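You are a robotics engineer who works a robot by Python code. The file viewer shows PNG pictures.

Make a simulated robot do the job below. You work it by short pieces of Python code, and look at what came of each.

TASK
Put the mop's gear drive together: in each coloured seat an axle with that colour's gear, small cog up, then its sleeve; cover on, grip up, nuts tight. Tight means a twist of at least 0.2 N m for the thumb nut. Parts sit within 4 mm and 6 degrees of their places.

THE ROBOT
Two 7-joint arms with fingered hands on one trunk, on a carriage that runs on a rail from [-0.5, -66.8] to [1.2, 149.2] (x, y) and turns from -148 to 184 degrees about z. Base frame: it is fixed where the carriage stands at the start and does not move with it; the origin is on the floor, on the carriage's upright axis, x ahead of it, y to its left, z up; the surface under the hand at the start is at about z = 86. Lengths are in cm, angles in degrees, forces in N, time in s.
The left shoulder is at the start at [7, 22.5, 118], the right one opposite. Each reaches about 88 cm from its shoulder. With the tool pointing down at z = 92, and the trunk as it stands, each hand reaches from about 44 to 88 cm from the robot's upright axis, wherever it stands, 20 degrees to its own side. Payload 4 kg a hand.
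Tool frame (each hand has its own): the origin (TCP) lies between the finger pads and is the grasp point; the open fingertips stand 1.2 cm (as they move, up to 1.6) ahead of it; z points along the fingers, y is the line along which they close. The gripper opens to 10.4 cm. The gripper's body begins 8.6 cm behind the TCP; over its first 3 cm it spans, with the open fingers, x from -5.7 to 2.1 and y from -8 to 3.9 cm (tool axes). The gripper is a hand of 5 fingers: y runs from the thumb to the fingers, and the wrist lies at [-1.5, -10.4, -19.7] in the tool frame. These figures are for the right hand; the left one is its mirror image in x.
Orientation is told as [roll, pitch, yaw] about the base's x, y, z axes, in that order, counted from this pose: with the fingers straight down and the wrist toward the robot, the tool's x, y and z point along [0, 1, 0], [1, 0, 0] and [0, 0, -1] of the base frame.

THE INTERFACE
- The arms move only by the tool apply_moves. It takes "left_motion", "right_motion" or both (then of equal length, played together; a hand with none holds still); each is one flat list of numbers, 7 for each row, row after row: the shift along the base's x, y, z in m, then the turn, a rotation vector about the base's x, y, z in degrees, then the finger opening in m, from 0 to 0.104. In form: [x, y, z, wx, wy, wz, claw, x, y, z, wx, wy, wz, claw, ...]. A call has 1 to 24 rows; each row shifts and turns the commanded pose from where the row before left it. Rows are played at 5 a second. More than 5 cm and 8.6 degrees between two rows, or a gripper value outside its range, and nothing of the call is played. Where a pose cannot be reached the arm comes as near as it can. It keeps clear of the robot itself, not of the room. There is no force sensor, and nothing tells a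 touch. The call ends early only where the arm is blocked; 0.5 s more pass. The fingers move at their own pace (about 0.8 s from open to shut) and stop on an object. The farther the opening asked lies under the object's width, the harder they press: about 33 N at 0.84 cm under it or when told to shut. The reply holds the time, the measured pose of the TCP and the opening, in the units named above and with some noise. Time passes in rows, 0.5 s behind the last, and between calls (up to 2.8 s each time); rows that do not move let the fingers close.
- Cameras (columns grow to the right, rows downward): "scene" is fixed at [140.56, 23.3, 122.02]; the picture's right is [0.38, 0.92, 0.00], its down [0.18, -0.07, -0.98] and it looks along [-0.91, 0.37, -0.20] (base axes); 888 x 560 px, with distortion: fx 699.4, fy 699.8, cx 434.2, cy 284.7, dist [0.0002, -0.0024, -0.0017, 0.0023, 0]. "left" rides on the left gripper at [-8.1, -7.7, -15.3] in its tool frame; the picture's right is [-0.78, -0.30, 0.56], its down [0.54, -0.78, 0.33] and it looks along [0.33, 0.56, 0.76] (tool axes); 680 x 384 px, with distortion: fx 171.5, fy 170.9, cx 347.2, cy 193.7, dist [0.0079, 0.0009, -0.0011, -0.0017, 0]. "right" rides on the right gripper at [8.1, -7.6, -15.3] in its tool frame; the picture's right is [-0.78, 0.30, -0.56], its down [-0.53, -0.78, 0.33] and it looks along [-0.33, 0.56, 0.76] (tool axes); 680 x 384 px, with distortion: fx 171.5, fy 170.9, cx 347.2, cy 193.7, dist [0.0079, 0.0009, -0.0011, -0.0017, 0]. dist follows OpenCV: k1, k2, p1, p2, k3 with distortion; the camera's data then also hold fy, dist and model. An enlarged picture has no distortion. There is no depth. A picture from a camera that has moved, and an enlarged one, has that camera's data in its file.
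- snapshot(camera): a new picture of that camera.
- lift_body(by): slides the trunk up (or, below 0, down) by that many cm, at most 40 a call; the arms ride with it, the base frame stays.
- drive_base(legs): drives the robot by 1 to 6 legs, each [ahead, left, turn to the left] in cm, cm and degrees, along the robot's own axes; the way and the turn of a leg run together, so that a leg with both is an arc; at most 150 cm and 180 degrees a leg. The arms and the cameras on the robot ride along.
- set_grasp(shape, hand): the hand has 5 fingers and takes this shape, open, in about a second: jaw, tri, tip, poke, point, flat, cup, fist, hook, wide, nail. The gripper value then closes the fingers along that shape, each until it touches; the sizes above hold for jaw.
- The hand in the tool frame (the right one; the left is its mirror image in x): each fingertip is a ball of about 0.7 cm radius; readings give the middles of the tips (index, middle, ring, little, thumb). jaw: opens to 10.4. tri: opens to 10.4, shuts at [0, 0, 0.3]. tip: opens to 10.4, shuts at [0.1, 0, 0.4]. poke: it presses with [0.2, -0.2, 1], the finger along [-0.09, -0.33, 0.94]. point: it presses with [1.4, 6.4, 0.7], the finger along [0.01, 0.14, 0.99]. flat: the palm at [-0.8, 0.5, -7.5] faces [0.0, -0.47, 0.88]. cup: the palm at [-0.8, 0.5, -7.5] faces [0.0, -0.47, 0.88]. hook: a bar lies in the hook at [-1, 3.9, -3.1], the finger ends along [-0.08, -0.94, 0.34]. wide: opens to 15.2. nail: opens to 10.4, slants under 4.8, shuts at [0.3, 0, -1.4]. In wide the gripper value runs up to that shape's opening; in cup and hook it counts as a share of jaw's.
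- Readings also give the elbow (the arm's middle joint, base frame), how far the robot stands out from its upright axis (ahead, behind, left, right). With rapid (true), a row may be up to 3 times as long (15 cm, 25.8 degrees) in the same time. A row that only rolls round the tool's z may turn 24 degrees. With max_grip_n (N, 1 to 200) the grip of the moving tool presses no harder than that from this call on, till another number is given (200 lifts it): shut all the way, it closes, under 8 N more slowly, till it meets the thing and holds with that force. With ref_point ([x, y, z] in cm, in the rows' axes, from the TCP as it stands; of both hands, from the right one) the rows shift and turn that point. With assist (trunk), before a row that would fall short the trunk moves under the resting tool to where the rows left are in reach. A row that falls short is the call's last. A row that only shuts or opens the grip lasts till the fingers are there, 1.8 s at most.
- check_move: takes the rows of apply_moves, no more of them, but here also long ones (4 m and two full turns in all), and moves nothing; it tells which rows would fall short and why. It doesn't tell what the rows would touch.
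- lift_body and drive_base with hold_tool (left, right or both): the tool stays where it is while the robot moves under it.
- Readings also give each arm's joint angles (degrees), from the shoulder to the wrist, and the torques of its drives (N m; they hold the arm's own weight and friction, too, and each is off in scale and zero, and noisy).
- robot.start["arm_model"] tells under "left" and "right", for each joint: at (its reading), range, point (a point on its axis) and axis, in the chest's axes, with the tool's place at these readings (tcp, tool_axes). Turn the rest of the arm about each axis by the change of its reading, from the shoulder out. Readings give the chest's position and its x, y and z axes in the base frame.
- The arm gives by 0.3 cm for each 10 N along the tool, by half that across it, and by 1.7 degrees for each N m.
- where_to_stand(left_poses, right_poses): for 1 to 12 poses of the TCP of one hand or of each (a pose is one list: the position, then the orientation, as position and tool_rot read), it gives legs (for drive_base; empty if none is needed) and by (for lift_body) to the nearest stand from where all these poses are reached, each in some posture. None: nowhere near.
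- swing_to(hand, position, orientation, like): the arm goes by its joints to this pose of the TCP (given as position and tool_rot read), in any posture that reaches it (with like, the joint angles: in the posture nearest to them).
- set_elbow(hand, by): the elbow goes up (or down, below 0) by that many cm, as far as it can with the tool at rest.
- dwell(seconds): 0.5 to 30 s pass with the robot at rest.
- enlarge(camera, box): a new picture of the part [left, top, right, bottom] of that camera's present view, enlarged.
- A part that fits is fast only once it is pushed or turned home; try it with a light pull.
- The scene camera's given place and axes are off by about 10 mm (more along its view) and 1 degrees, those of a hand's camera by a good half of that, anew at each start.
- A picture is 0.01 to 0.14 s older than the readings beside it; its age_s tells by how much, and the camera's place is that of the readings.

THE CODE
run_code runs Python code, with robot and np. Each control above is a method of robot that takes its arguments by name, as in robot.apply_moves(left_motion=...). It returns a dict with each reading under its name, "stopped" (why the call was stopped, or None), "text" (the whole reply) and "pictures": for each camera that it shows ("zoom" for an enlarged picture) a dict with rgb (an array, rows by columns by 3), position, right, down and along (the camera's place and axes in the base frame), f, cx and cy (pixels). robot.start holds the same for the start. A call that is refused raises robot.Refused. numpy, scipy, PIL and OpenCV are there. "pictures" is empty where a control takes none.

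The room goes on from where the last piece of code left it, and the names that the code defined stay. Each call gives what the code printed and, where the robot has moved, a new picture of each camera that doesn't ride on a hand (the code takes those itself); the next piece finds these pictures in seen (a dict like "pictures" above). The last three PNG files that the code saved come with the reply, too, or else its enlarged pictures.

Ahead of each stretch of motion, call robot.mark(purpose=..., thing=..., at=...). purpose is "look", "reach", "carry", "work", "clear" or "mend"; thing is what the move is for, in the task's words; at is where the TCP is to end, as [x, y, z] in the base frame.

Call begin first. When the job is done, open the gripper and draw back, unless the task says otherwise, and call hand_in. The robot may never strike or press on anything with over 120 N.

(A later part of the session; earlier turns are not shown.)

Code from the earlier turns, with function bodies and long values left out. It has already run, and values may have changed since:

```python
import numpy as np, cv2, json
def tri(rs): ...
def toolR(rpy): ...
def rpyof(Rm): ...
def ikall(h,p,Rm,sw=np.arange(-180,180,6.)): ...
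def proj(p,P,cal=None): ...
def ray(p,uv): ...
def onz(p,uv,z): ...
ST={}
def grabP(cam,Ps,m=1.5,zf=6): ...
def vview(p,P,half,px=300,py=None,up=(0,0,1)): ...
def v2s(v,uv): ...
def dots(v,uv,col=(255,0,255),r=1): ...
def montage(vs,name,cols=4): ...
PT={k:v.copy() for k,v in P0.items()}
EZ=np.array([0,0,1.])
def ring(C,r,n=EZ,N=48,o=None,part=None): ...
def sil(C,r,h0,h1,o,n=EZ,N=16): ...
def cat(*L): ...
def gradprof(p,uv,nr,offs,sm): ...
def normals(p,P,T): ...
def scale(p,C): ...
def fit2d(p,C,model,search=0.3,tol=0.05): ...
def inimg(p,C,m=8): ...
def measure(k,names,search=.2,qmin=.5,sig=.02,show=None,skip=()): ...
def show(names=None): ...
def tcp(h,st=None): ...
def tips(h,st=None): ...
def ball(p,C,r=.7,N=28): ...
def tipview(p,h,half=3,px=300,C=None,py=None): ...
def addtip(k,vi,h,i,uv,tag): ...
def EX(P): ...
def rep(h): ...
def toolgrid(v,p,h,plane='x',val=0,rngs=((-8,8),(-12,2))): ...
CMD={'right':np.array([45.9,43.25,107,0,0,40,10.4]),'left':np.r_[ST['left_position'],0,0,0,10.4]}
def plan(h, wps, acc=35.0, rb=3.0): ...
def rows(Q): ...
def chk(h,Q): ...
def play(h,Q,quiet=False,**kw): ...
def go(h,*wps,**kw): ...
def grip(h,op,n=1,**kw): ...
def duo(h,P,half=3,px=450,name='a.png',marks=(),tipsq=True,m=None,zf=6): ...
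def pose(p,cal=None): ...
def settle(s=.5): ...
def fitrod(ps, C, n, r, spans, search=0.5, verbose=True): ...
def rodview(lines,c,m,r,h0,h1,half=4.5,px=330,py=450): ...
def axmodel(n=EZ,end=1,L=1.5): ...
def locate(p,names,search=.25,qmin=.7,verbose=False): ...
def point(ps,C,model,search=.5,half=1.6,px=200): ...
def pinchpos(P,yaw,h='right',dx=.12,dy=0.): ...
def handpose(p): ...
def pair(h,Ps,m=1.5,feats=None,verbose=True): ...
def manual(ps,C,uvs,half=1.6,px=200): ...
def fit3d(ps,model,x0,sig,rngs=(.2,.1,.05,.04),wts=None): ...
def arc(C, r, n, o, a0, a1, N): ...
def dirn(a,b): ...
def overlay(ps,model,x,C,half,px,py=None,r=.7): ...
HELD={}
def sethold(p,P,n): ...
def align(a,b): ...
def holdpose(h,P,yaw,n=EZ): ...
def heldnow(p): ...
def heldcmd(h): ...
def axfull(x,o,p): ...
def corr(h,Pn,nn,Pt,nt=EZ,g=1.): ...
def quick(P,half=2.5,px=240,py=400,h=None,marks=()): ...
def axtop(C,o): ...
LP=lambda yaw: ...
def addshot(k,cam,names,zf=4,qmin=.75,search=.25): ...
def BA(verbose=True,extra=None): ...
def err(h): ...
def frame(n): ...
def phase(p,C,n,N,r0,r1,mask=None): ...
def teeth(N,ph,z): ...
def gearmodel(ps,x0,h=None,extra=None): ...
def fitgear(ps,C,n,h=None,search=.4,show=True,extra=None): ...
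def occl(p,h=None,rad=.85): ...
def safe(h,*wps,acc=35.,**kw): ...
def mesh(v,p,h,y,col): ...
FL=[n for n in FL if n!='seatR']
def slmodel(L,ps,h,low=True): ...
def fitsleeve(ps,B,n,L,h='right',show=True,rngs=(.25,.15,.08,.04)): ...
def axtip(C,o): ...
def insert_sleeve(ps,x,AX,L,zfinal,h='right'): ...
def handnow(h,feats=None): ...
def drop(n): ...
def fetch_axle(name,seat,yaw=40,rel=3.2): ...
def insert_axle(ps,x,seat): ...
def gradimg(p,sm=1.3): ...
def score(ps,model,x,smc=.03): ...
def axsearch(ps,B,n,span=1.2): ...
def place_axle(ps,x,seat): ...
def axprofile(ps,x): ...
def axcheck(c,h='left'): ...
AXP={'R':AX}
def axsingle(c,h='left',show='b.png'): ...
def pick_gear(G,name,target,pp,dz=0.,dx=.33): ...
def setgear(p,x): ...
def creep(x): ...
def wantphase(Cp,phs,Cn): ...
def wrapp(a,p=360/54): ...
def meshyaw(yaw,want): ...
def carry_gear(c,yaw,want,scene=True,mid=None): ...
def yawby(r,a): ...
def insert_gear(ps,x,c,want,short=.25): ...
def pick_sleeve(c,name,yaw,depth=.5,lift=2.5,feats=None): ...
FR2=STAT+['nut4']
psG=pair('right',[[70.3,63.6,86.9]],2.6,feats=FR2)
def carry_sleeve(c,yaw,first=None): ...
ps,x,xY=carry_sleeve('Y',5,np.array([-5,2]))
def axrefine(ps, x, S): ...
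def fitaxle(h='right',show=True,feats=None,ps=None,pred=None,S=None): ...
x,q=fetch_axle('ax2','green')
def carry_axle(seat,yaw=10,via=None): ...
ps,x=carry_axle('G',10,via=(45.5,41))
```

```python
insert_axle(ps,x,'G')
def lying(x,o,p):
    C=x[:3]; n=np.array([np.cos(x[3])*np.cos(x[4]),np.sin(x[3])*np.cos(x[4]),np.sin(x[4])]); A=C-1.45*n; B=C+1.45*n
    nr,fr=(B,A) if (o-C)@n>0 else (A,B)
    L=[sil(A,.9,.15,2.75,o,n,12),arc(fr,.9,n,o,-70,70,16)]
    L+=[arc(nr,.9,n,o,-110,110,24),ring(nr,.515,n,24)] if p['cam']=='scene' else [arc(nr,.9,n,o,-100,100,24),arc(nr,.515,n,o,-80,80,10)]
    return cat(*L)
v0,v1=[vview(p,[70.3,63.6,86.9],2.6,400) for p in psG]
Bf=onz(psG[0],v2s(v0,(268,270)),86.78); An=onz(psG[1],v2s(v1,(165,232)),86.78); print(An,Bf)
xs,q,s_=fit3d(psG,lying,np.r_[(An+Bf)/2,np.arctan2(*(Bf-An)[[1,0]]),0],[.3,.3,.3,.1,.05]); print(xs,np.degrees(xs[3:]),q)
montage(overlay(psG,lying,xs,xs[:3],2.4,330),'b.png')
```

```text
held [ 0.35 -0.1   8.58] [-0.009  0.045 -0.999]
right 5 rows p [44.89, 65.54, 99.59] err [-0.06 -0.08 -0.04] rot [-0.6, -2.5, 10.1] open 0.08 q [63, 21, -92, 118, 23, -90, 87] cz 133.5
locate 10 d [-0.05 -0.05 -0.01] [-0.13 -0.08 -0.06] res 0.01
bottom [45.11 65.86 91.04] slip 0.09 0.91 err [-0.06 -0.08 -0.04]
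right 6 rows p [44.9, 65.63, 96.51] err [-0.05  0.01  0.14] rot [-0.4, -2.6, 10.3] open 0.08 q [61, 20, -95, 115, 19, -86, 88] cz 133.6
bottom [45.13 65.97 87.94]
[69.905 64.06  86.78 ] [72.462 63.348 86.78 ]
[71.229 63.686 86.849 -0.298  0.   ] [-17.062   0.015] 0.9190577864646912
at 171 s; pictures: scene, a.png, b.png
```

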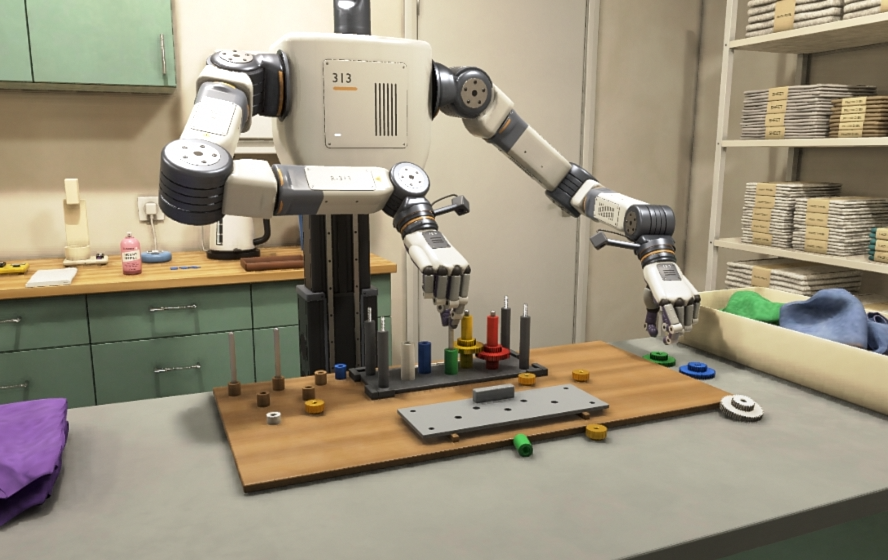

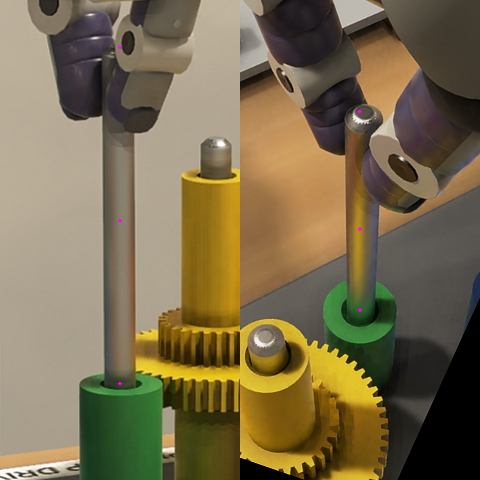

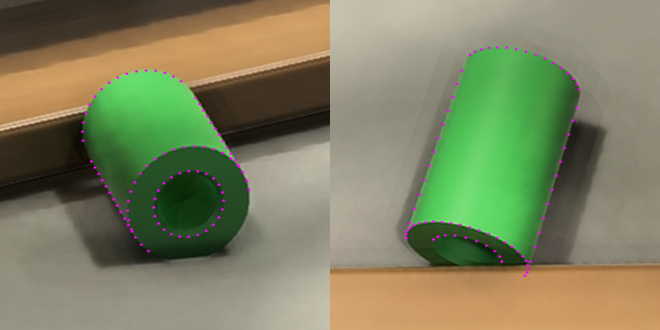

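```python
oriG=[-35,0,73]; Rg=toolR(oriG); TG_=xs[:3]+[0,0,.17]-Rg@[.05,0,.37]; print(TG_,Rg.T@[np.cos(xs[3]),np.sin(xs[3]),0])
ch=np.array(ST['chest position'])
for P_,o_ in((TG_,oriG),(TG_+[0,0,4],oriG),((62,64,100),[10,0,73]),((45.3,65.8,101),[55,0,73]),((45.3,65.8,95),[55,0,73])):
    o=[t for t in ikall('right',np.array(P_)-ch,toolR(o_),np.arange(-120,1,20.)) if t[2]==0]; print(o_,[(int(t[1]),int(t[0])) for t in o],max(o,key=lambda t:t[0])[3].round() if o else None)
robot.mark(purpose='clear',thing='axle in the green seat',at=[44.9,65.6,101.5])
grip('right',2.2,quiet=True)
x0=CMD['right'][:3].copy(); T=TG_+[0,0,4.5]
robot.mark(purpose='reach',thing='green sleeve',at=TG_.tolist())
safe('right',(x0+[0,0,5],None,None,12,2),((T[0]-5,T[1],100.5),[-28,0,66],3.3,22,4),(T,oriG,3.3,14)); settle()
AXP['G']=np.r_[PT['seatG'][:2],97.42]
GG=PT['gG']; FL2=FL+['gB']
ps=pair('left',[GG-[0,0,.8]],3.2,feats=FL2); x=fitgear(ps,GG,EZ,'left'); pp,Rm=handpose(ps[1]); print(pp,Rm.T@(x[:3]-pp),ST['left_fingertips'][0],ST['left_fingertips'][4])
```

```text
[71.066 63.736 87.351] [-0.819 -0.001  0.574]
[-35, 0, 73] [(-120, 19), (-100, 31), (-80, 33), (-60, 31), (-40, 27), (-20, 20), (0, 12)] [ 60.  10. -89.  53.  45. -22. -21.]
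[-35, 0, 73] [(-120, 20), (-100, 34), (-80, 36), (-60, 34), (-40, 29), (-20, 21), (0, 12)] [ 62.  13. -88.  60.  45. -27. -19.]
[10, 0, 73] [(-120, 14), (-100, 38), (-80, 39), (-60, 37), (-40, 31), (-20, 23), (0, 14)] [ 72.  17. -83.  60. 105. -57. -38.]
[55, 0, 73] [(-100, 9), (-80, 30), (-60, 36), (-40, 25), (-20, 13), (0, 2)] [ 52.  20. -63.  69. 116. -78. -21.]
[55, 0, 73] [(-100, 9), (-80, 30), (-60, 36), (-40, 27), (-20, 16), (0, 7)] [ 49.  16. -65.  59. 115. -78. -29.]
right 15 rows p [71.14, 63.65, 91.83] err [ 0.07 -0.09 -0.02] rot [-34.9, 0.2, 73.0] open 3.03 q [73, 12, -108, 60, 46, -20, -1] cz 133.8
locate: few features 2
gear [ 48.511 103.684  87.72   -0.001  -0.001] ph [ 1.19 -2.18] (1.35 -1.87) q 0.77 0.50 0.17 [0.004 0.003 0.004 0.002 0.003]
[ 48.554 103.919  89.28 ] [-0.241  0.023  1.56 ] [-0.3, 2.62, -1.44] [-0.18, -2.55, -1.5]
at 176 s; pictures: scene, a.png
```

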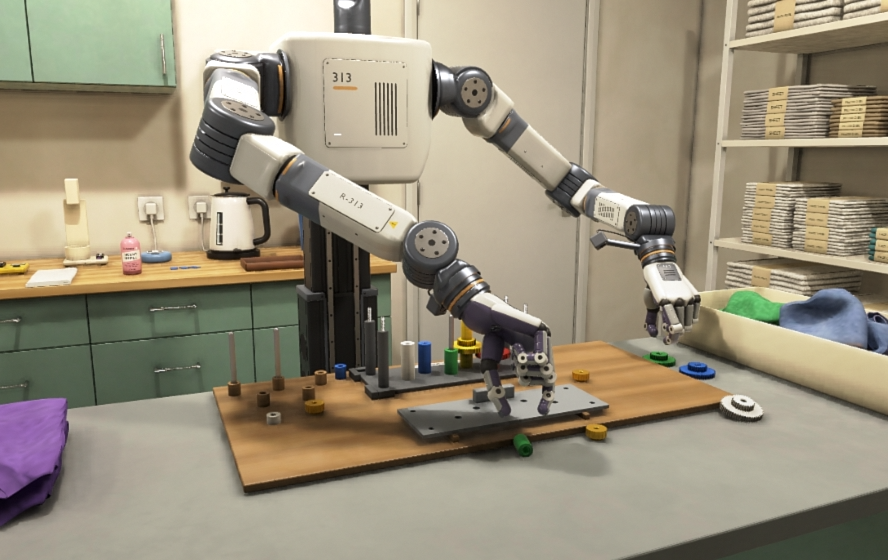

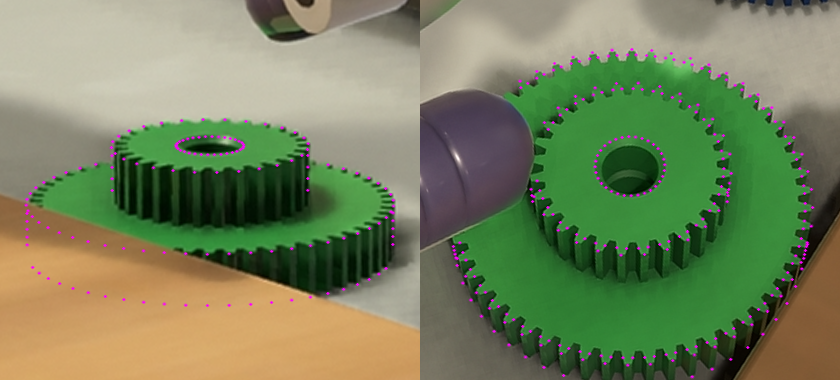

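```python
drop('gG')
ps,x=pick_gear(x[:3].copy(),'green',[45.2,66.2,91.9],pp,dz=-.03)
creep(x)
```

```text
left 5 rows p [48.61, 104.03, 86.16] err [-0.03 -0.06  0.13] rot [0.2, 0.0, -15.1] open 3.71 q [-5, 51, -9, 94, 54, -44, -8] cz 133.8
left 1 rows p [48.57, 104.05, 86.14] err [-0.07 -0.04  0.11] rot [0.2, 0.0, -15.1] open 2.41 q [-5, 51, -9, 94, 54, -44, -8] cz 133.8
[-0.26, 1.74, -1.35] [-0.19, -2.14, -1.52]
left 5 rows p [48.58, 103.95, 88.42] err [-0.06 -0.14 -0.01] rot [0.2, 0.0, -15.1] open 2.30 q [-5, 53, -8, 98, 55, -46, -6] cz 133.8
[-0.26, 1.74, -1.35] [-0.19, -2.14, -1.52] 2.3
locate: few features 2
gear [ 48.257 103.582  90.029  -0.019   0.003] ph [-1.85  1.49] (-1.90 1.54) q 0.64 0.39 0.17 [0.007 0.005 0.009 0.004 0.004]
held [-0.43 -0.11 -1.64] [ 0.001 -0.02  -1.   ]
locate: few features 2
gear [ 48.286 103.598  90.004  -0.029   0.009] ph [-1.98  1.13] (-2.02 1.41) q 0.69 0.38 0.17 [0.005 0.005 0.006 0.003 0.003]
held [-0.41 -0.09 -1.6 ] [ 0.004 -0.032 -0.999]
at 181 s; pictures: scene, a.png
```

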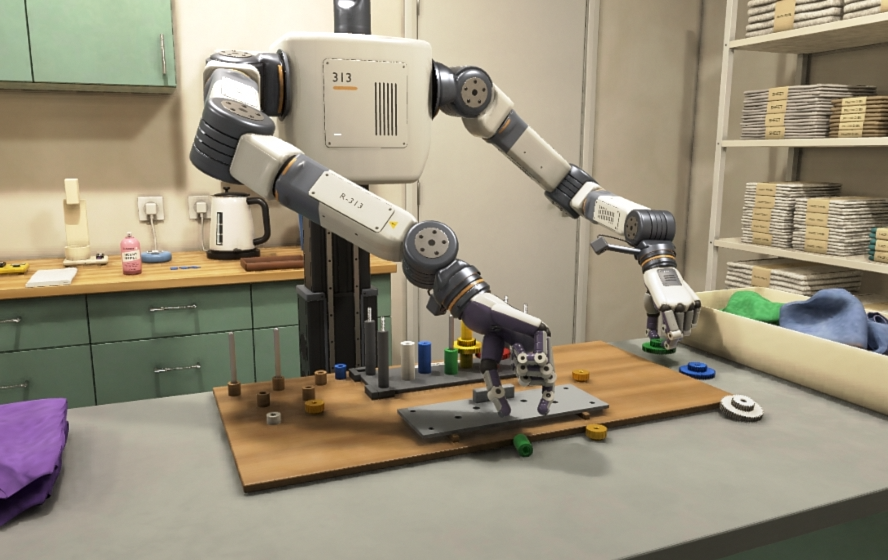

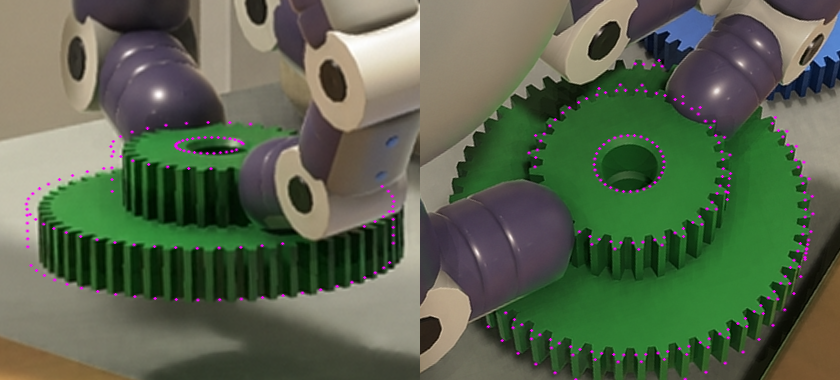

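```python
ps=pair('left',[x[:3]-[0,0,.8]],3.2,feats=FL); x=fitgear(ps[1:],x[:3],EZ,'left',show=False); setgear(ps[1],x)
want=wantphase(xY[:2],np.degrees(xY[5]),PT['seatG'][:2]); print(want)
ps,x=carry_gear('G',-18,want,scene=False,mid=np.array([0,-3.]))
xY=fitgear(ps[1:],xY[:3],EZ,None,search=.02,show=False) if False else xY
pS=grabP('scene',[AXP['G']],2.5); uv,q,pts=fit2d(pS,AXP['G'],axtip,.3); P,e=tri([ray(pS,uv),(AXP['G'],EZ)]); print('axle',P,e,q)
montage([dots(vview(pS,AXP['G'],4,400),pts)],'b.png')
```

```text
locate: few features 2
gear [ 48.337 103.619  89.918  -0.015  -0.013] ph [-1.52  1.76] (-1.52 1.96) q 0.90 0.39 0.21 [0.013 0.008 0.024 0.005 0.005]
held [-0.38 -0.05 -1.51] [-0.013 -0.012 -1.   ]
2.2825469261196494
yaw -21.2
left 20 rows p [45.35, 66.04, 98.2] err [ 0.07 -0.14 -0.  ] rot [-0.5, 0.6, -21.0] open 2.30 q [21, 19, -45, 122, 12, -89, 33] cz 133.7
[-0.38, 1.82, -1.37] [-0.19, -2.14, -1.52] 2.29
locate 11 d [-0.15 -0.01 -0.01] [ 0.01 -0.01  0.06] res 0.016
pred [45.095 65.692 99.694] [-0.003  0.     1.   ]
gear [45.123 65.651 99.663  0.001 -0.018] ph [5.04 2.1 ] (5.00 2.24) q 0.94 0.40 0.20 [0.013 0.007 0.023 0.005 0.005]
off [ 0.   -0.21] phase error -0.18
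axle [45.126 65.873 97.377] [np.float64(0.017461611027658527), np.float64(0.01746161102765805)] 0.7154626846313477
at 186 s; pictures: scene, a.png, b.png
```

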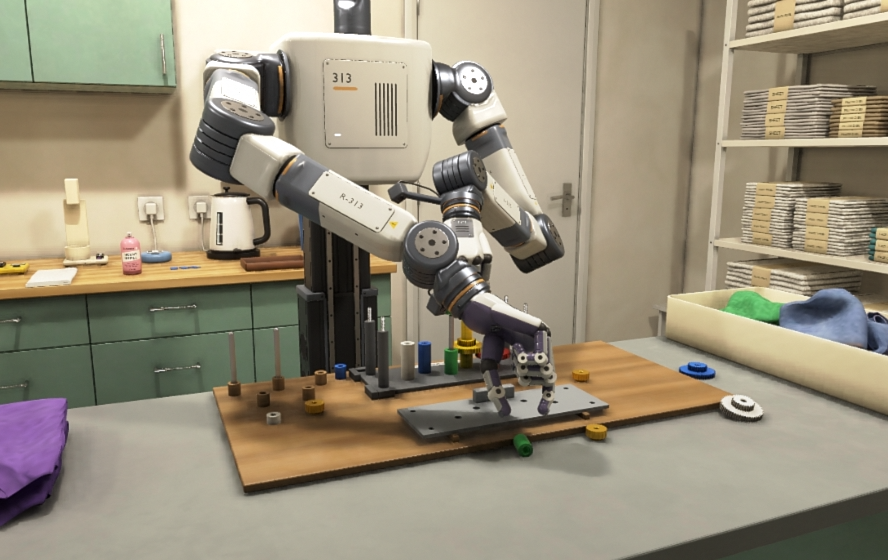

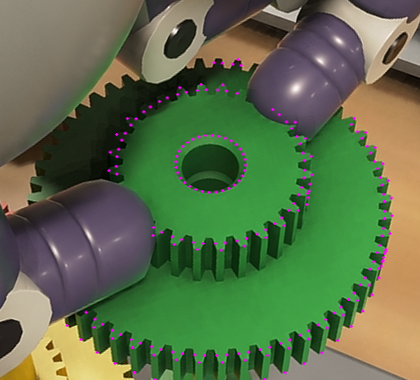

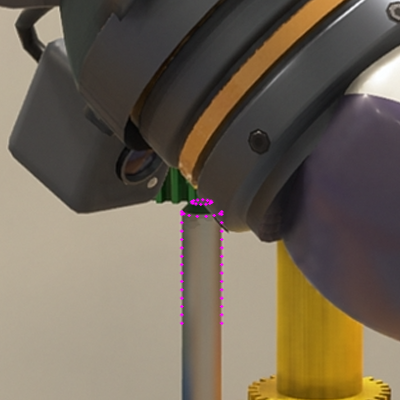

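```python
x=insert_gear(ps,x,'G',want,short=.2)
```

```text
held [-0.41 -0.01 -1.48] [-0.028 -0.002 -1.   ]
left 7 rows p [45.42, 66.11, 95.13] err [ 0.15 -0.26  0.08] rot [-1.0, 0.6, -21.4] open 2.29 q [18, 21, -46, 119, 11, -83, 32] cz 133.7
locate 7 d [-0.03 -0.03 -0.05] [-0.06 -0.03  0.01] res 0.009
gear [45.192 65.91  96.584  0.005 -0.005] ph [4.51 1.61] (4.51 1.73) q 0.93 0.37 0.21 [0.014 0.007 0.026 0.005 0.005]
slip [ 0.01  0.01 -0.02] phase error -0.67 err [ 0.15 -0.26  0.08]
left 6 rows p [45.35, 66.2, 92.23] err [ 0.11 -0.15  0.07] rot [-1.2, 0.6, -20.5] open 2.29 q [16, 21, -47, 115, 8, -78, 33] cz 133.7
locate 10 d [-0.06  0.01  0.05] [-0.06  0.03  0.04] res 0.014
gear [45.108 65.908 93.653  0.008  0.007] ph [5.55 2.64] (5.59 2.82) q 0.89 0.31 0.22 [0.013 0.007 0.024 0.005 0.005]
slip [ 0.    0.   -0.01] above its seat 0.15 phase error 0.36
at 190 s; pictures: scene, a.png, b.png
```

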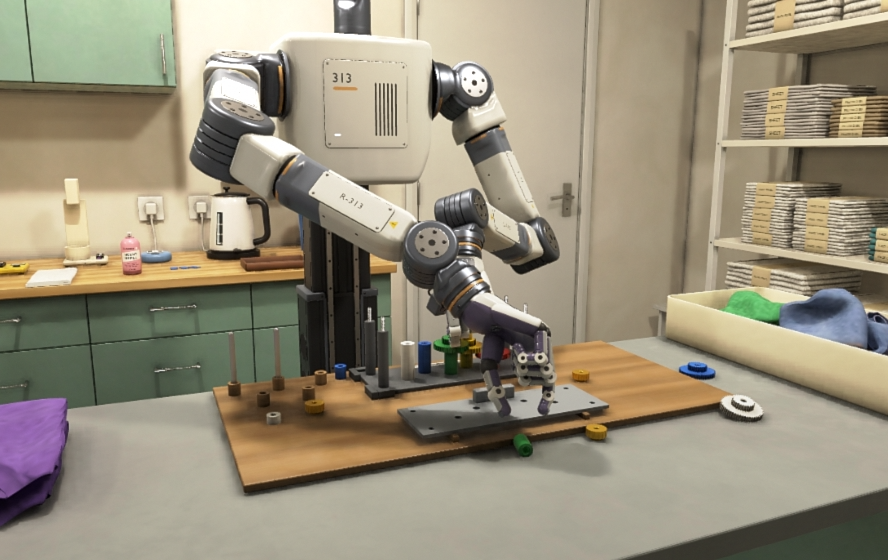

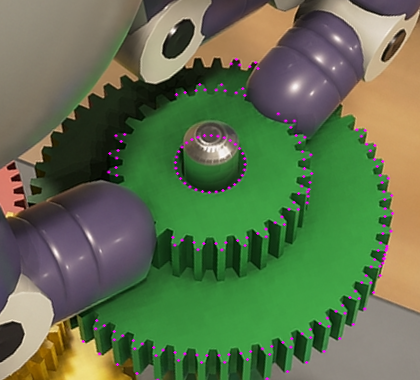

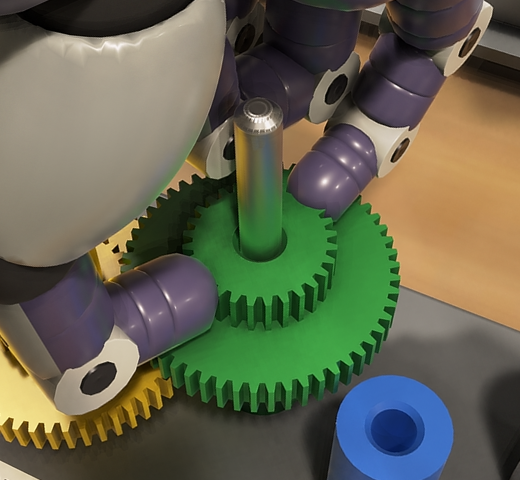

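```python
robot.mark(purpose='clear',thing='green gear',at=[45.4,66.3,101])
grip('left',3.6,quiet=True)
x0=CMD['left'].copy(); GB=PT['gB']; T=pinchpos([GB[0],GB[1],89.3],-35,'left',dx=.33)
robot.mark(purpose='reach',thing='blue gear',at=[T[0],T[1],86.1])
safe('left',(x0[:3]+[.05,.05,8.9],None,None,12,1.2),((T[0]-1,T[1]-5,101),-35,3.7,22,5),(T,-35,3.7,16))
C=np.r_[AXP['G'][:2],93.5]; pS=grabP('scene',[C-[0,0,.8]],3.5)
psG=pair('right',[xs[:3]],2.6,feats=FR2); xs,q,s_=fit3d(psG,lying,xs,[.3,.3,.3,.1,.05],(.08,.04)); pp,Rm=handpose(psG[1]); print(xs,q,'hand',pp,rpyof(Rm),'want',TG_+[0,0,4.5]); print(ST['right_fingertips'])
vs=[]
for p in psG:
    v=vview(p,xs[:3]+[0,0,1.5],4.5,450)
    for t in tips('right')[[0,4]]: dots(v,ball(p,t-[0,0,4.5]),(0,0,255),.8)
    vs.append(v)
montage(vs+[vview(pS,C-[0,0,.8],4,450)],'a.png')
```

```text
left 18 rows p [56.17, 105.32, 89.32] err [-0.05 -0.12  0.02] rot [-0.4, 0.3, -34.8] open 3.69 q [19, 47, -15, 74, 74, -58, -44] cz 133.7
locate 9 d [-0.05 -0.1  -0.08] [ 0.05 -0.01 -0.07] res 0.006
[71.231 63.688 86.85  -0.298 -0.001] 0.8621358275413513 hand [71.164 63.633 91.827] [-34.815   0.229  72.937] want [71.066 63.736 91.851]
[[-0.04, 2.27, 0.44], [-0.91, -0.43, -4.65], [-2.44, -0.7, -5.61], [-3.59, -0.79, -6.2], [0.08, -2.43, 0.2]]
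at 195 s; pictures: scene, a.png
```

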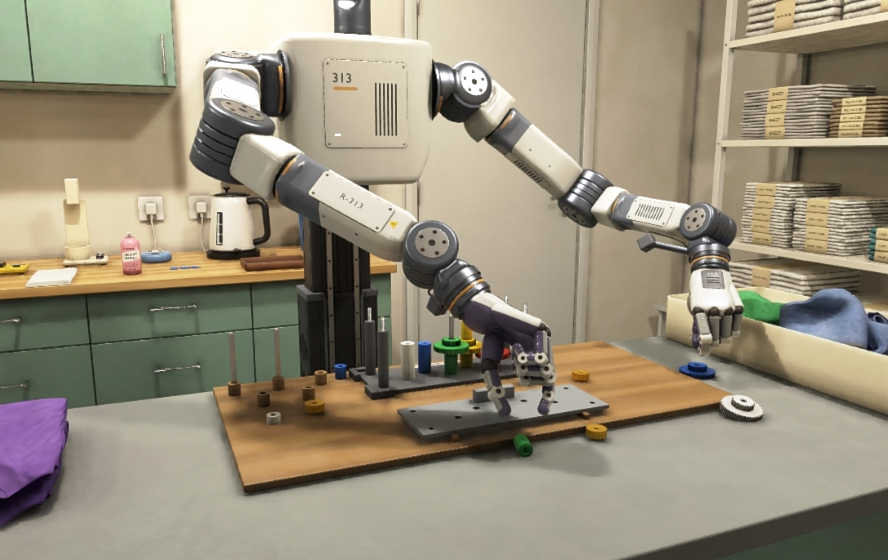

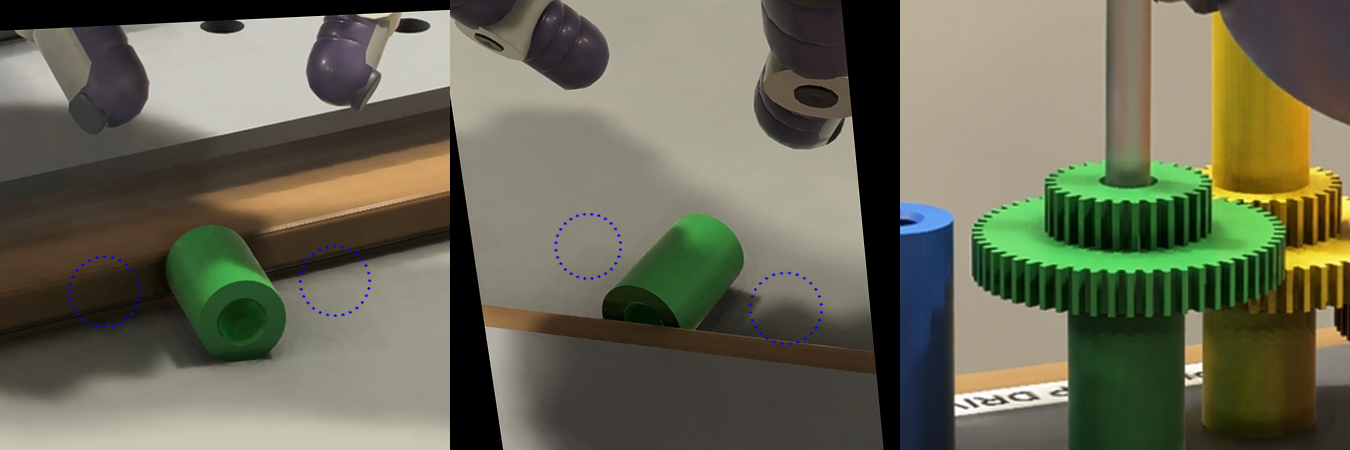

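```python
T=CMD['right'][:3]+.7*(TG_+[0,0,4.5]-pp); T[2]=TG_[2]
robot.mark(purpose='reach',thing='green sleeve',at=T.tolist())
go('right',(T+[0,0,1],None,None,6,.1),(T,None,None,2.5))
grip('right',0,max_grip_n=8); print(ST['right_fingertips'][0],ST['right_fingertips'][4])
robot.mark(purpose='carry',thing='green sleeve onto its axle',at=[45.3,65.8,95.2])
go('right',(T+[0,0,2.5],None,None,4)); settle(); print(ST['right_fingertips'][0],ST['right_fingertips'][4],ST['right_opening'])
def lying2(ps,h='right'):
    sel={}
    def m(x,o,p):
        P,T=lying(x,o,p)
        if id(p) not in sel: sel[id(p)]=occl(p,h,.7)(P)
        return P[sel[id(p)]],T[sel[id(p)]]
    return m
ps=pair('right',[xs[:3]+[0,0,2.5]],2.6,feats=FR2); M=lying2(ps); x2,q,s_=fit3d(ps,M,xs+[0,0,2.5,0,0],[.3,.3,.3,.1,.1],(.25,.15,.08,.04)); print(x2,np.degrees(x2[3:]),q,s_)
montage(overlay(ps,M,x2,x2[:3],2.8,420),'a.png')
```

```text
right 6 rows p [71.03, 63.8, 87.32] err [ 0.03 -0.01 -0.03] rot [-34.9, 0.2, 73.0] open 3.03 q [68, 8, -109, 52, 44, -15, 0] cz 133.8
right 1 rows p [71.05, 63.78, 87.29] err [ 0.05 -0.03 -0.06] rot [-34.9, 0.2, 73.0] open 1.30 q [68, 8, -109, 52, 44, -15, 0] cz 133.8
[0.13, 1.19, 0.42] [0.07, -1.54, 0.33]
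right 4 rows p [70.97, 63.62, 89.83] err [-0.03 -0.19 -0.02] rot [-34.9, 0.2, 72.9] open 1.24 q [71, 11, -108, 58, 44, -18, 0] cz 133.8
[0.13, 1.19, 0.42] [0.12, -1.51, 0.23] 1.26
locate 8 d [ 0.03 -0.04 -0.12] [ 0.02  0.01 -0.03] res 0.006
[71.137 63.662 89.407 -0.288 -0.021] [-16.525  -1.225] 0.8595887422561646 [0.011 0.005 0.004 0.003 0.003]
at 200 s; pictures: scene, a.png
```

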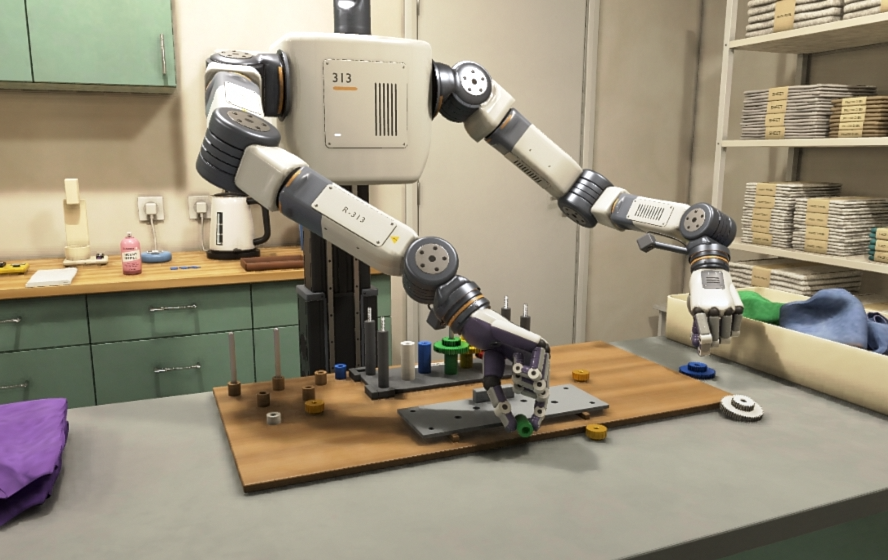

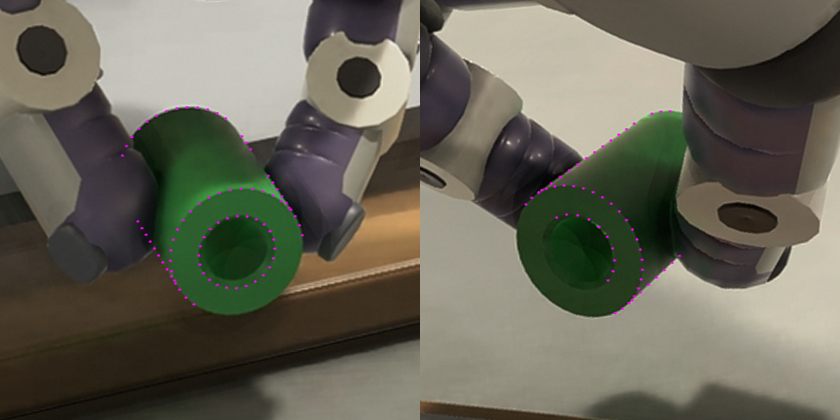

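```python
nG=np.array([np.cos(x2[3])*np.cos(x2[4]),np.sin(x2[3])*np.cos(x2[4]),np.sin(x2[4])]); sethold(ps[1],x2[:3]+1.45*nG,-nG); drop('slG')
A=AXP['G']=np.array([45.14,65.87,97.42]); p1,r1=holdpose('right',A+[0,0,.7],[55,0,73]); print(p1,r1); x0=CMD['right'].copy()
safe('right',(x0[:3]+[-2,0,7],[-18,0,73],None,14,4),((p1[0]+1.5,p1[1],102.6),r1,None,16,2),(p1,r1,None,6),acc=25); settle(); print(ST['right_opening'])
B,n=heldcmd('right'); ps=pair('right',[B-[0,0,6],B+[0,0,2.9]],2.5); B,n=heldnow(ps[1]); print('pred',B,n)
x=fitsleeve(ps,B,n,2.9)
montage([vview(p,A,4,400) for p in ps],'b.png')
```

```text
held [-1.06  0.02  1.24] [ 0.808 -0.01  -0.589]
[45.496 65.752 99.707] [53.92   0.548 72.995]
right 16 rows p [45.34, 65.61, 99.61] err [-0.16 -0.14 -0.1 ] rot [53.7, 0.5, 73.1] open 1.26 q [66, 22, -92, 67, 139, -66, -32] cz 133.8
1.26
locate 7 d [-0.17 -0.08 -0.01] [-0.1  -0.    0.05] res 0.015
pred [45.09  65.663 98.131] [-0.005  0.004  1.   ]
sleeve [45.085 65.674 98.095 -0.008  0.006] 0.92 [0.019 0.043 0.044 0.004 0.009]
at 204 s; pictures: scene, a.png, b.png
```

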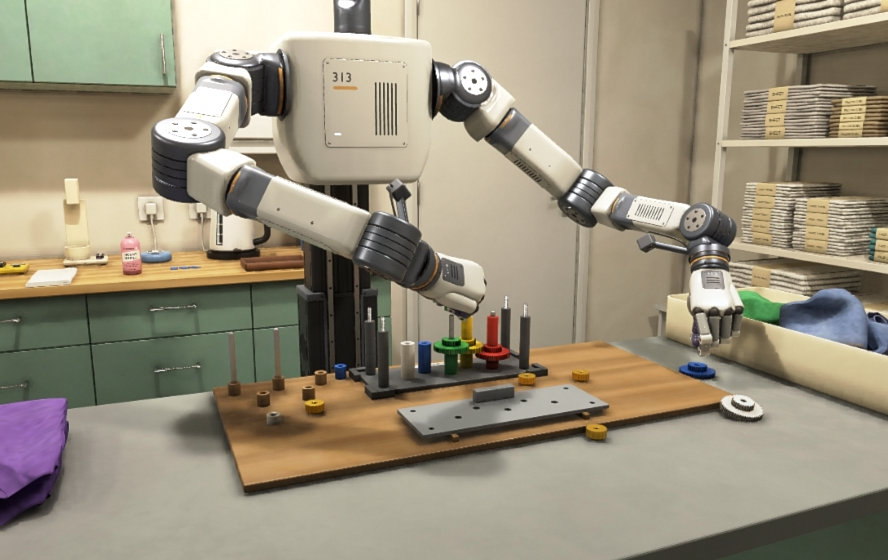

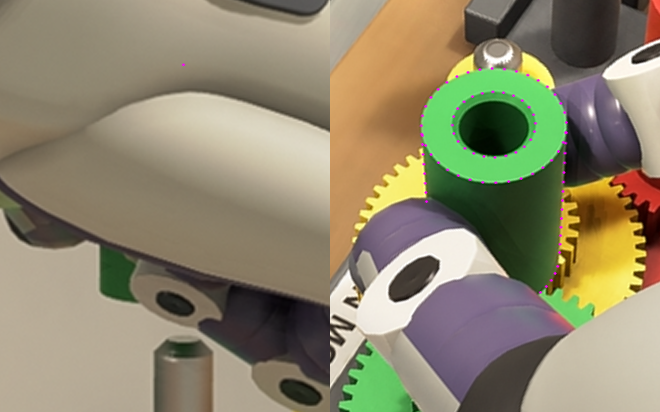

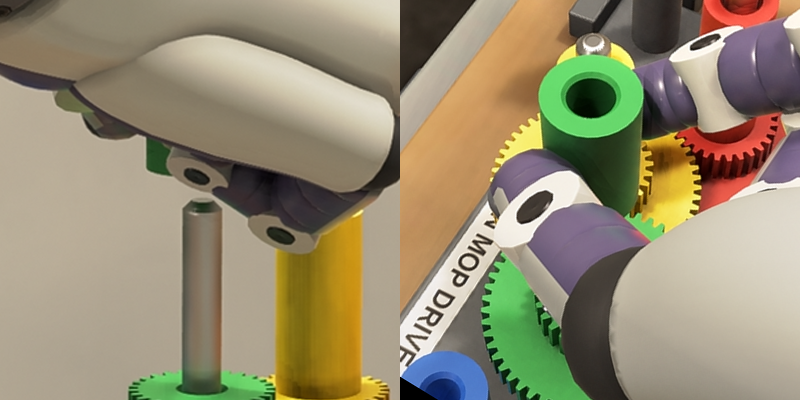

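```python
insert_sleeve(ps,x,AXP['G'],2.9,93.5)
montage(quick(np.r_[AXP['G'][:2],95],4,360,420,'right'),'a.png')
```

```text
held [-1.09  0.03  1.27] [ 0.81  -0.009 -0.586]
right 5 rows p [45.59, 65.75, 97.86] err [ 0.03 -0.19 -0.17] rot [54.4, 0.6, 73.1] open 1.26 q [64, 20, -92, 64, 139, -67, -34] cz 133.8
locate 7 d [-0.   -0.02  0.06] [-0.02  0.01  0.04] res 0.014
sleeve [45.068 66.08  96.193  0.002 -0.023] 0.64 [0.021 0.038 0.016 0.007 0.011]
slip [-0.08  0.21 -0.2 ]
Traceback (most recent call last):
  File "code82", line 2, in <module>
    insert_sleeve(ps,x,AXP['G'],2.9,93.5)
    ~~~~~~~~~~~~~^^^^^^^^^^^^^^^^^^^^^^^^
  File "code55", line 8, in insert_sleeve
    assert abs(x[2]-B[2])<.2 and np.linalg.norm(x[:2]-AX[:2])<.25
           ^^^^^^^^^^^^^^^^^^^^^^^^^^^^^^^^^^^^^^^^^^^^^^^^^^^^^^
AssertionError
at 205 s; pictures: scene, a.png
```

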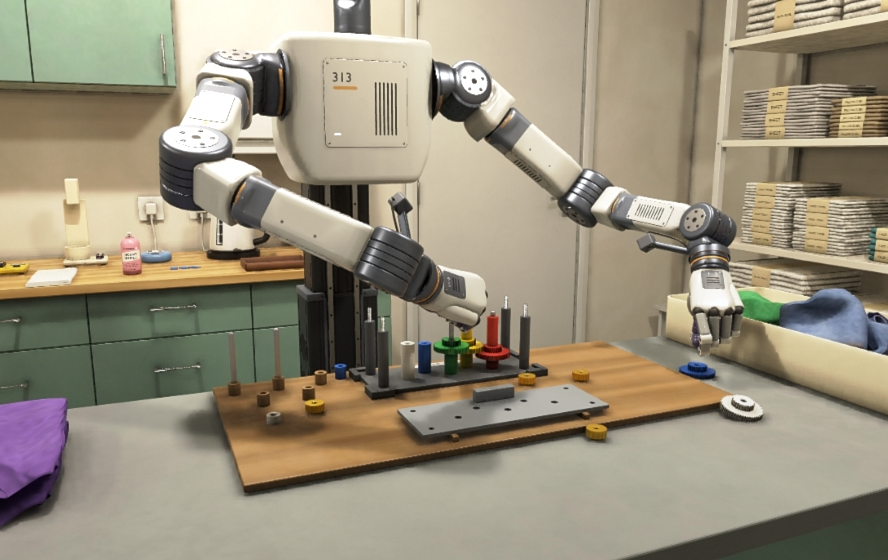

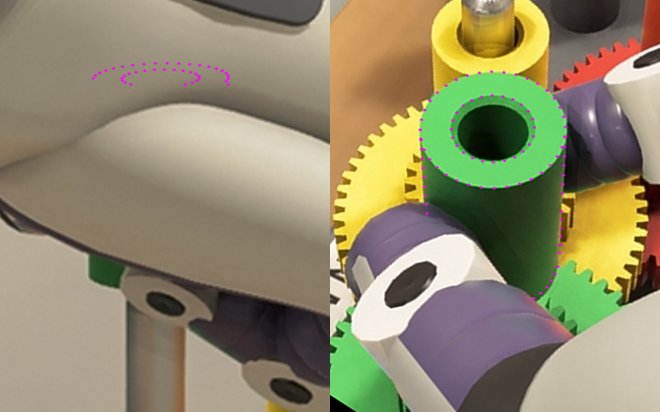

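```python
p3=CMD['right'][:3]-[0,0,96.39-93.5+.03]
go('right',(p3,None,None,3)); print(heldcmd('right'))
montage(quick(np.r_[AXP['G'][:2],95],4,360,420,'right'),'a.png')
```

```text
right 6 rows p [45.62, 65.84, 95.12] err [ 0.06 -0.1   0.01] rot [54.4, 0.5, 73.1] open 1.27 q [62, 18, -91, 59, 138, -68, -37] cz 133.8
(array([45.246, 65.974, 93.5  ]), array([ 0.004, -0.002,  1.   ]))
at 207 s; pictures: scene, a.png
```

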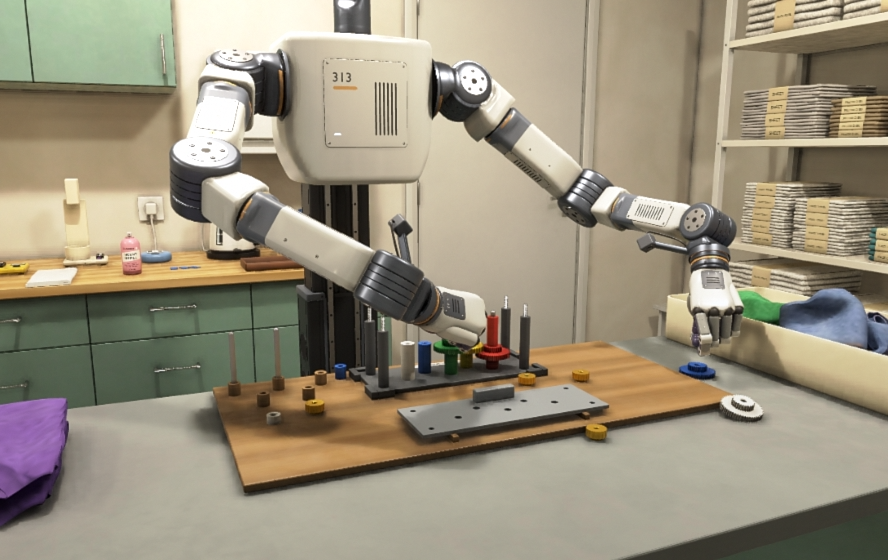

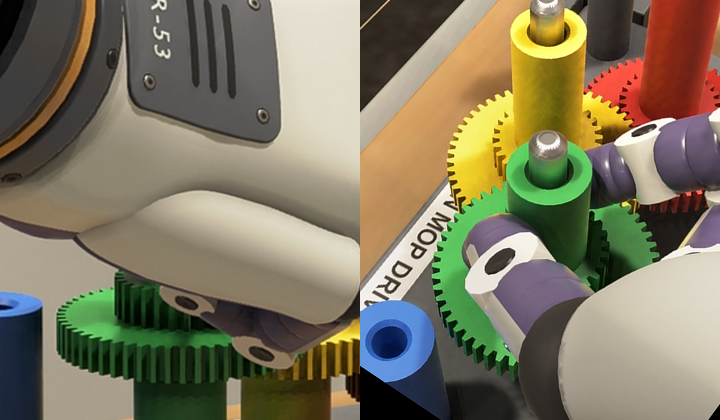

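```python
def fetch_axle(name,seat,yaw=40,zt=102):
    A=PT[name]; x0=CMD['right'].copy(); T=pinchpos([A[0],A[1],98.6],yaw,dx=.05)
    robot.mark(purpose='reach',thing='axle for the %s seat'%seat,at=[T[0],T[1],95.75])
    safe('right',((x0[0],x0[1],zt),None,None,12,2.),((T[0],T[1],zt),yaw,2.4,22,2.5),(T,yaw,2.4,8)); settle()
    pp,Rm=handnow('right'); d=T-pp; print('hover offset',d.round(2))
    T2=CMD['right'][:3]+.8*d; T2[2]=95.8
    go('right',(T2,None,None,5))
    grip('right',0,max_grip_n=8); print(ST['right_fingertips'][0],ST['right_fingertips'][4])
    robot.mark(purpose='carry',thing='axle into the %s seat'%seat,at=(PT['seat'+seat[0].upper()]*[1,1,0]+[0,0,96.5]).tolist())
    go('right',(T2+[0,0,2.8],None,None,4)); settle(); drop(name)
    B=A+[0,0,2.8-9.41]; ps=pair('right',[B,B+[0,0,9.4]],1.3); pp,Rm=handpose(ps[1])
    Tp=pp+Rm@[.1,.05,-.8]; n=(Tp-B)/np.linalg.norm(Tp-B)
    x,q,s_=fit3d(ps,axfull,np.r_[B,n[0]/n[2],n[1]/n[2]],[.3,.3,.3,.05,.05],(.35,.25,.15,.08,.04)); print(x.round(3),round(q,2),ST['right_opening'])
    montage(overlay(ps,axfull,x,x[:3]+[0,0,4.3],3.,200,400),'b.png'); sethold(ps[1],x[:3],dirn(x[3],x[4]))
    return x,q
robot.mark(purpose='clear',thing='green sleeve',at=[45.6,65.9,102.5])
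grip('right',2.9,quiet=True)
x,q=fetch_axle('ax3','blue',yaw=45,zt=102.6)
```

```text
right 15 rows p [39.85, 39.85, 98.56] err [-0.09 -0.11 -0.04] rot [0.1, 0.1, 44.8] open 2.68 q [81, 78, -113, 130, 52, -32, 23] cz 133.4
locate 13 d [-0.04 -0.08 -0.03] [-0.13  0.04  0.03] res 0.007
hover offset [0.1  0.21 0.04]
right 4 rows p [39.95, 39.99, 95.75] err [-0.08 -0.14 -0.05] rot [0.3, 0.0, 44.8] open 2.68 q [76, 75, -113, 127, 46, -29, 27] cz 133.4
right 1 rows p [39.95, 39.99, 95.74] err [-0.08 -0.14 -0.06] rot [0.1, 0.0, 44.8] open 0.48 q [76, 75, -113, 127, 46, -29, 27] cz 133.4
[0.19, 0.82, 0.42] [-0.04, -1.0, 0.31]
right 5 rows p [40.05, 40.04, 98.53] err [ 0.02 -0.09 -0.07] rot [0.0, 0.0, 44.8] open 0.46 q [80, 77, -112, 130, 52, -32, 23] cz 133.4
locate 13 d [-0.03  0.07  0.14] [-0.01 -0.12 -0.01] res 0.008
[39.789 39.982 89.985  0.02   0.017] 0.78 0.46
held [ 0.16 -0.15  8.57] [ 0.     0.025 -1.   ]
at 217 s; pictures: scene, b.png
```

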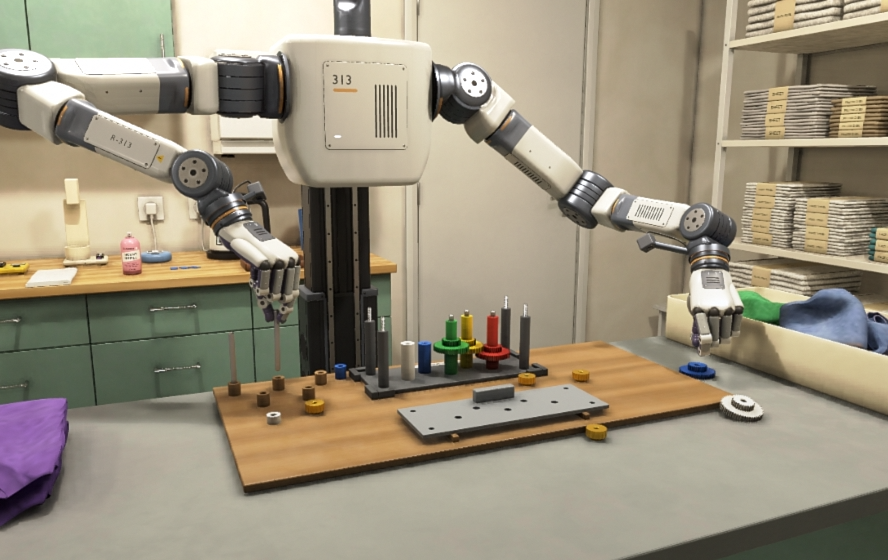

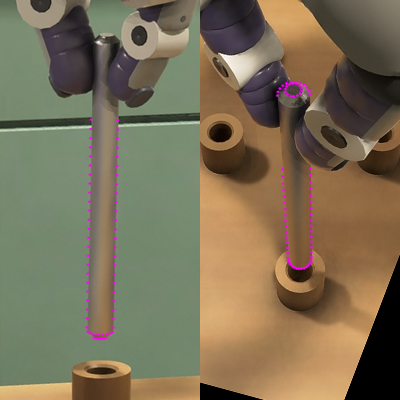

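```python
ps,x=carry_axle('B',12,via=(44,46))
```

```text
right 15 rows p [42.98, 61.99, 102.05] err [-0.01 -0.11  0.08] rot [-0.1, -1.4, 12.1] open 0.50 q [77, 26, -103, 127, 31, -85, 96] cz 133.9
locate 11 d [-0.12  0.02 -0.05] [-0.04 -0.09  0.01] res 0.01
pred [42.89 62.19 93.36] fit [42.693 62.181 93.394  0.024  0.01 ] 0.74
seat [43.02 62.27 92.71] off [-0.33 -0.09  0.69] 0.5
at 221 s; pictures: scene, a.png
```

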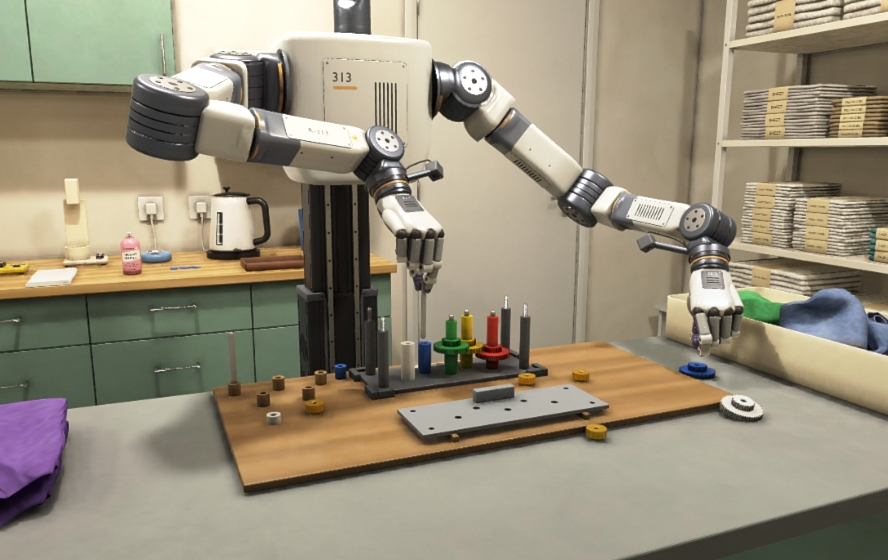

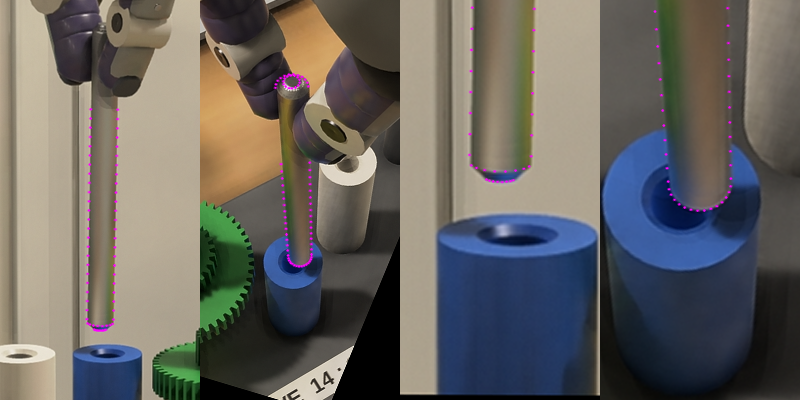

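```python
insert_axle(ps,x,'B')
SL=PT['slB']; x0=CMD['right'][:3].copy(); T=pinchpos([SL[0],SL[1],92.3],-5,dx=.03)
W=[(x0+[0,0,4.6],None,None,12,2),((43.5,47,101.1),10,3.2,22,3),((42,45.5,94.5),-5,3.2,14,2)]
print(chk('right',plan('right',W+[(T,-5,3.2,10,1),(T-[0,0,3.4],-5,3.2,10)]))['text'][:400])
```

```text
held [ 0.2  -0.35  8.52] [ 0.005  0.05  -0.999]
right 5 rows p [43.15, 62.03, 100.44] err [ 0.   -0.09 -0.05] rot [0.2, -2.4, 12.1] open 0.47 q [75, 26, -104, 126, 27, -84, 96] cz 133.9
locate 10 d [-0.02  0.04  0.06] [-0.02  0.06 -0.03] res 0.006
bottom [43.04 62.29 91.92] slip 0.05 0.93 err [ 0.   -0.09 -0.05]
right 7 rows p [43.13, 62.02, 96.34] err [ 0.04 -0.05 -0.01] rot [0.1, -2.5, 12.1] open 0.54 q [72, 26, -108, 122, 22, -81, 98] cz 133.5
bottom [43.11 62.23 87.81]
every row is in reach
right fingertips at the last pose, as now bent (base frame): [[39.4, 49.8, 88.5], [38.3, 49.0, 94.5], [38.0, 47.3, 95.2], [37.7, 46.2, 95.7], [37.6, 49.9, 88.5]]
at 224 s; pictures: scene, a.png
```

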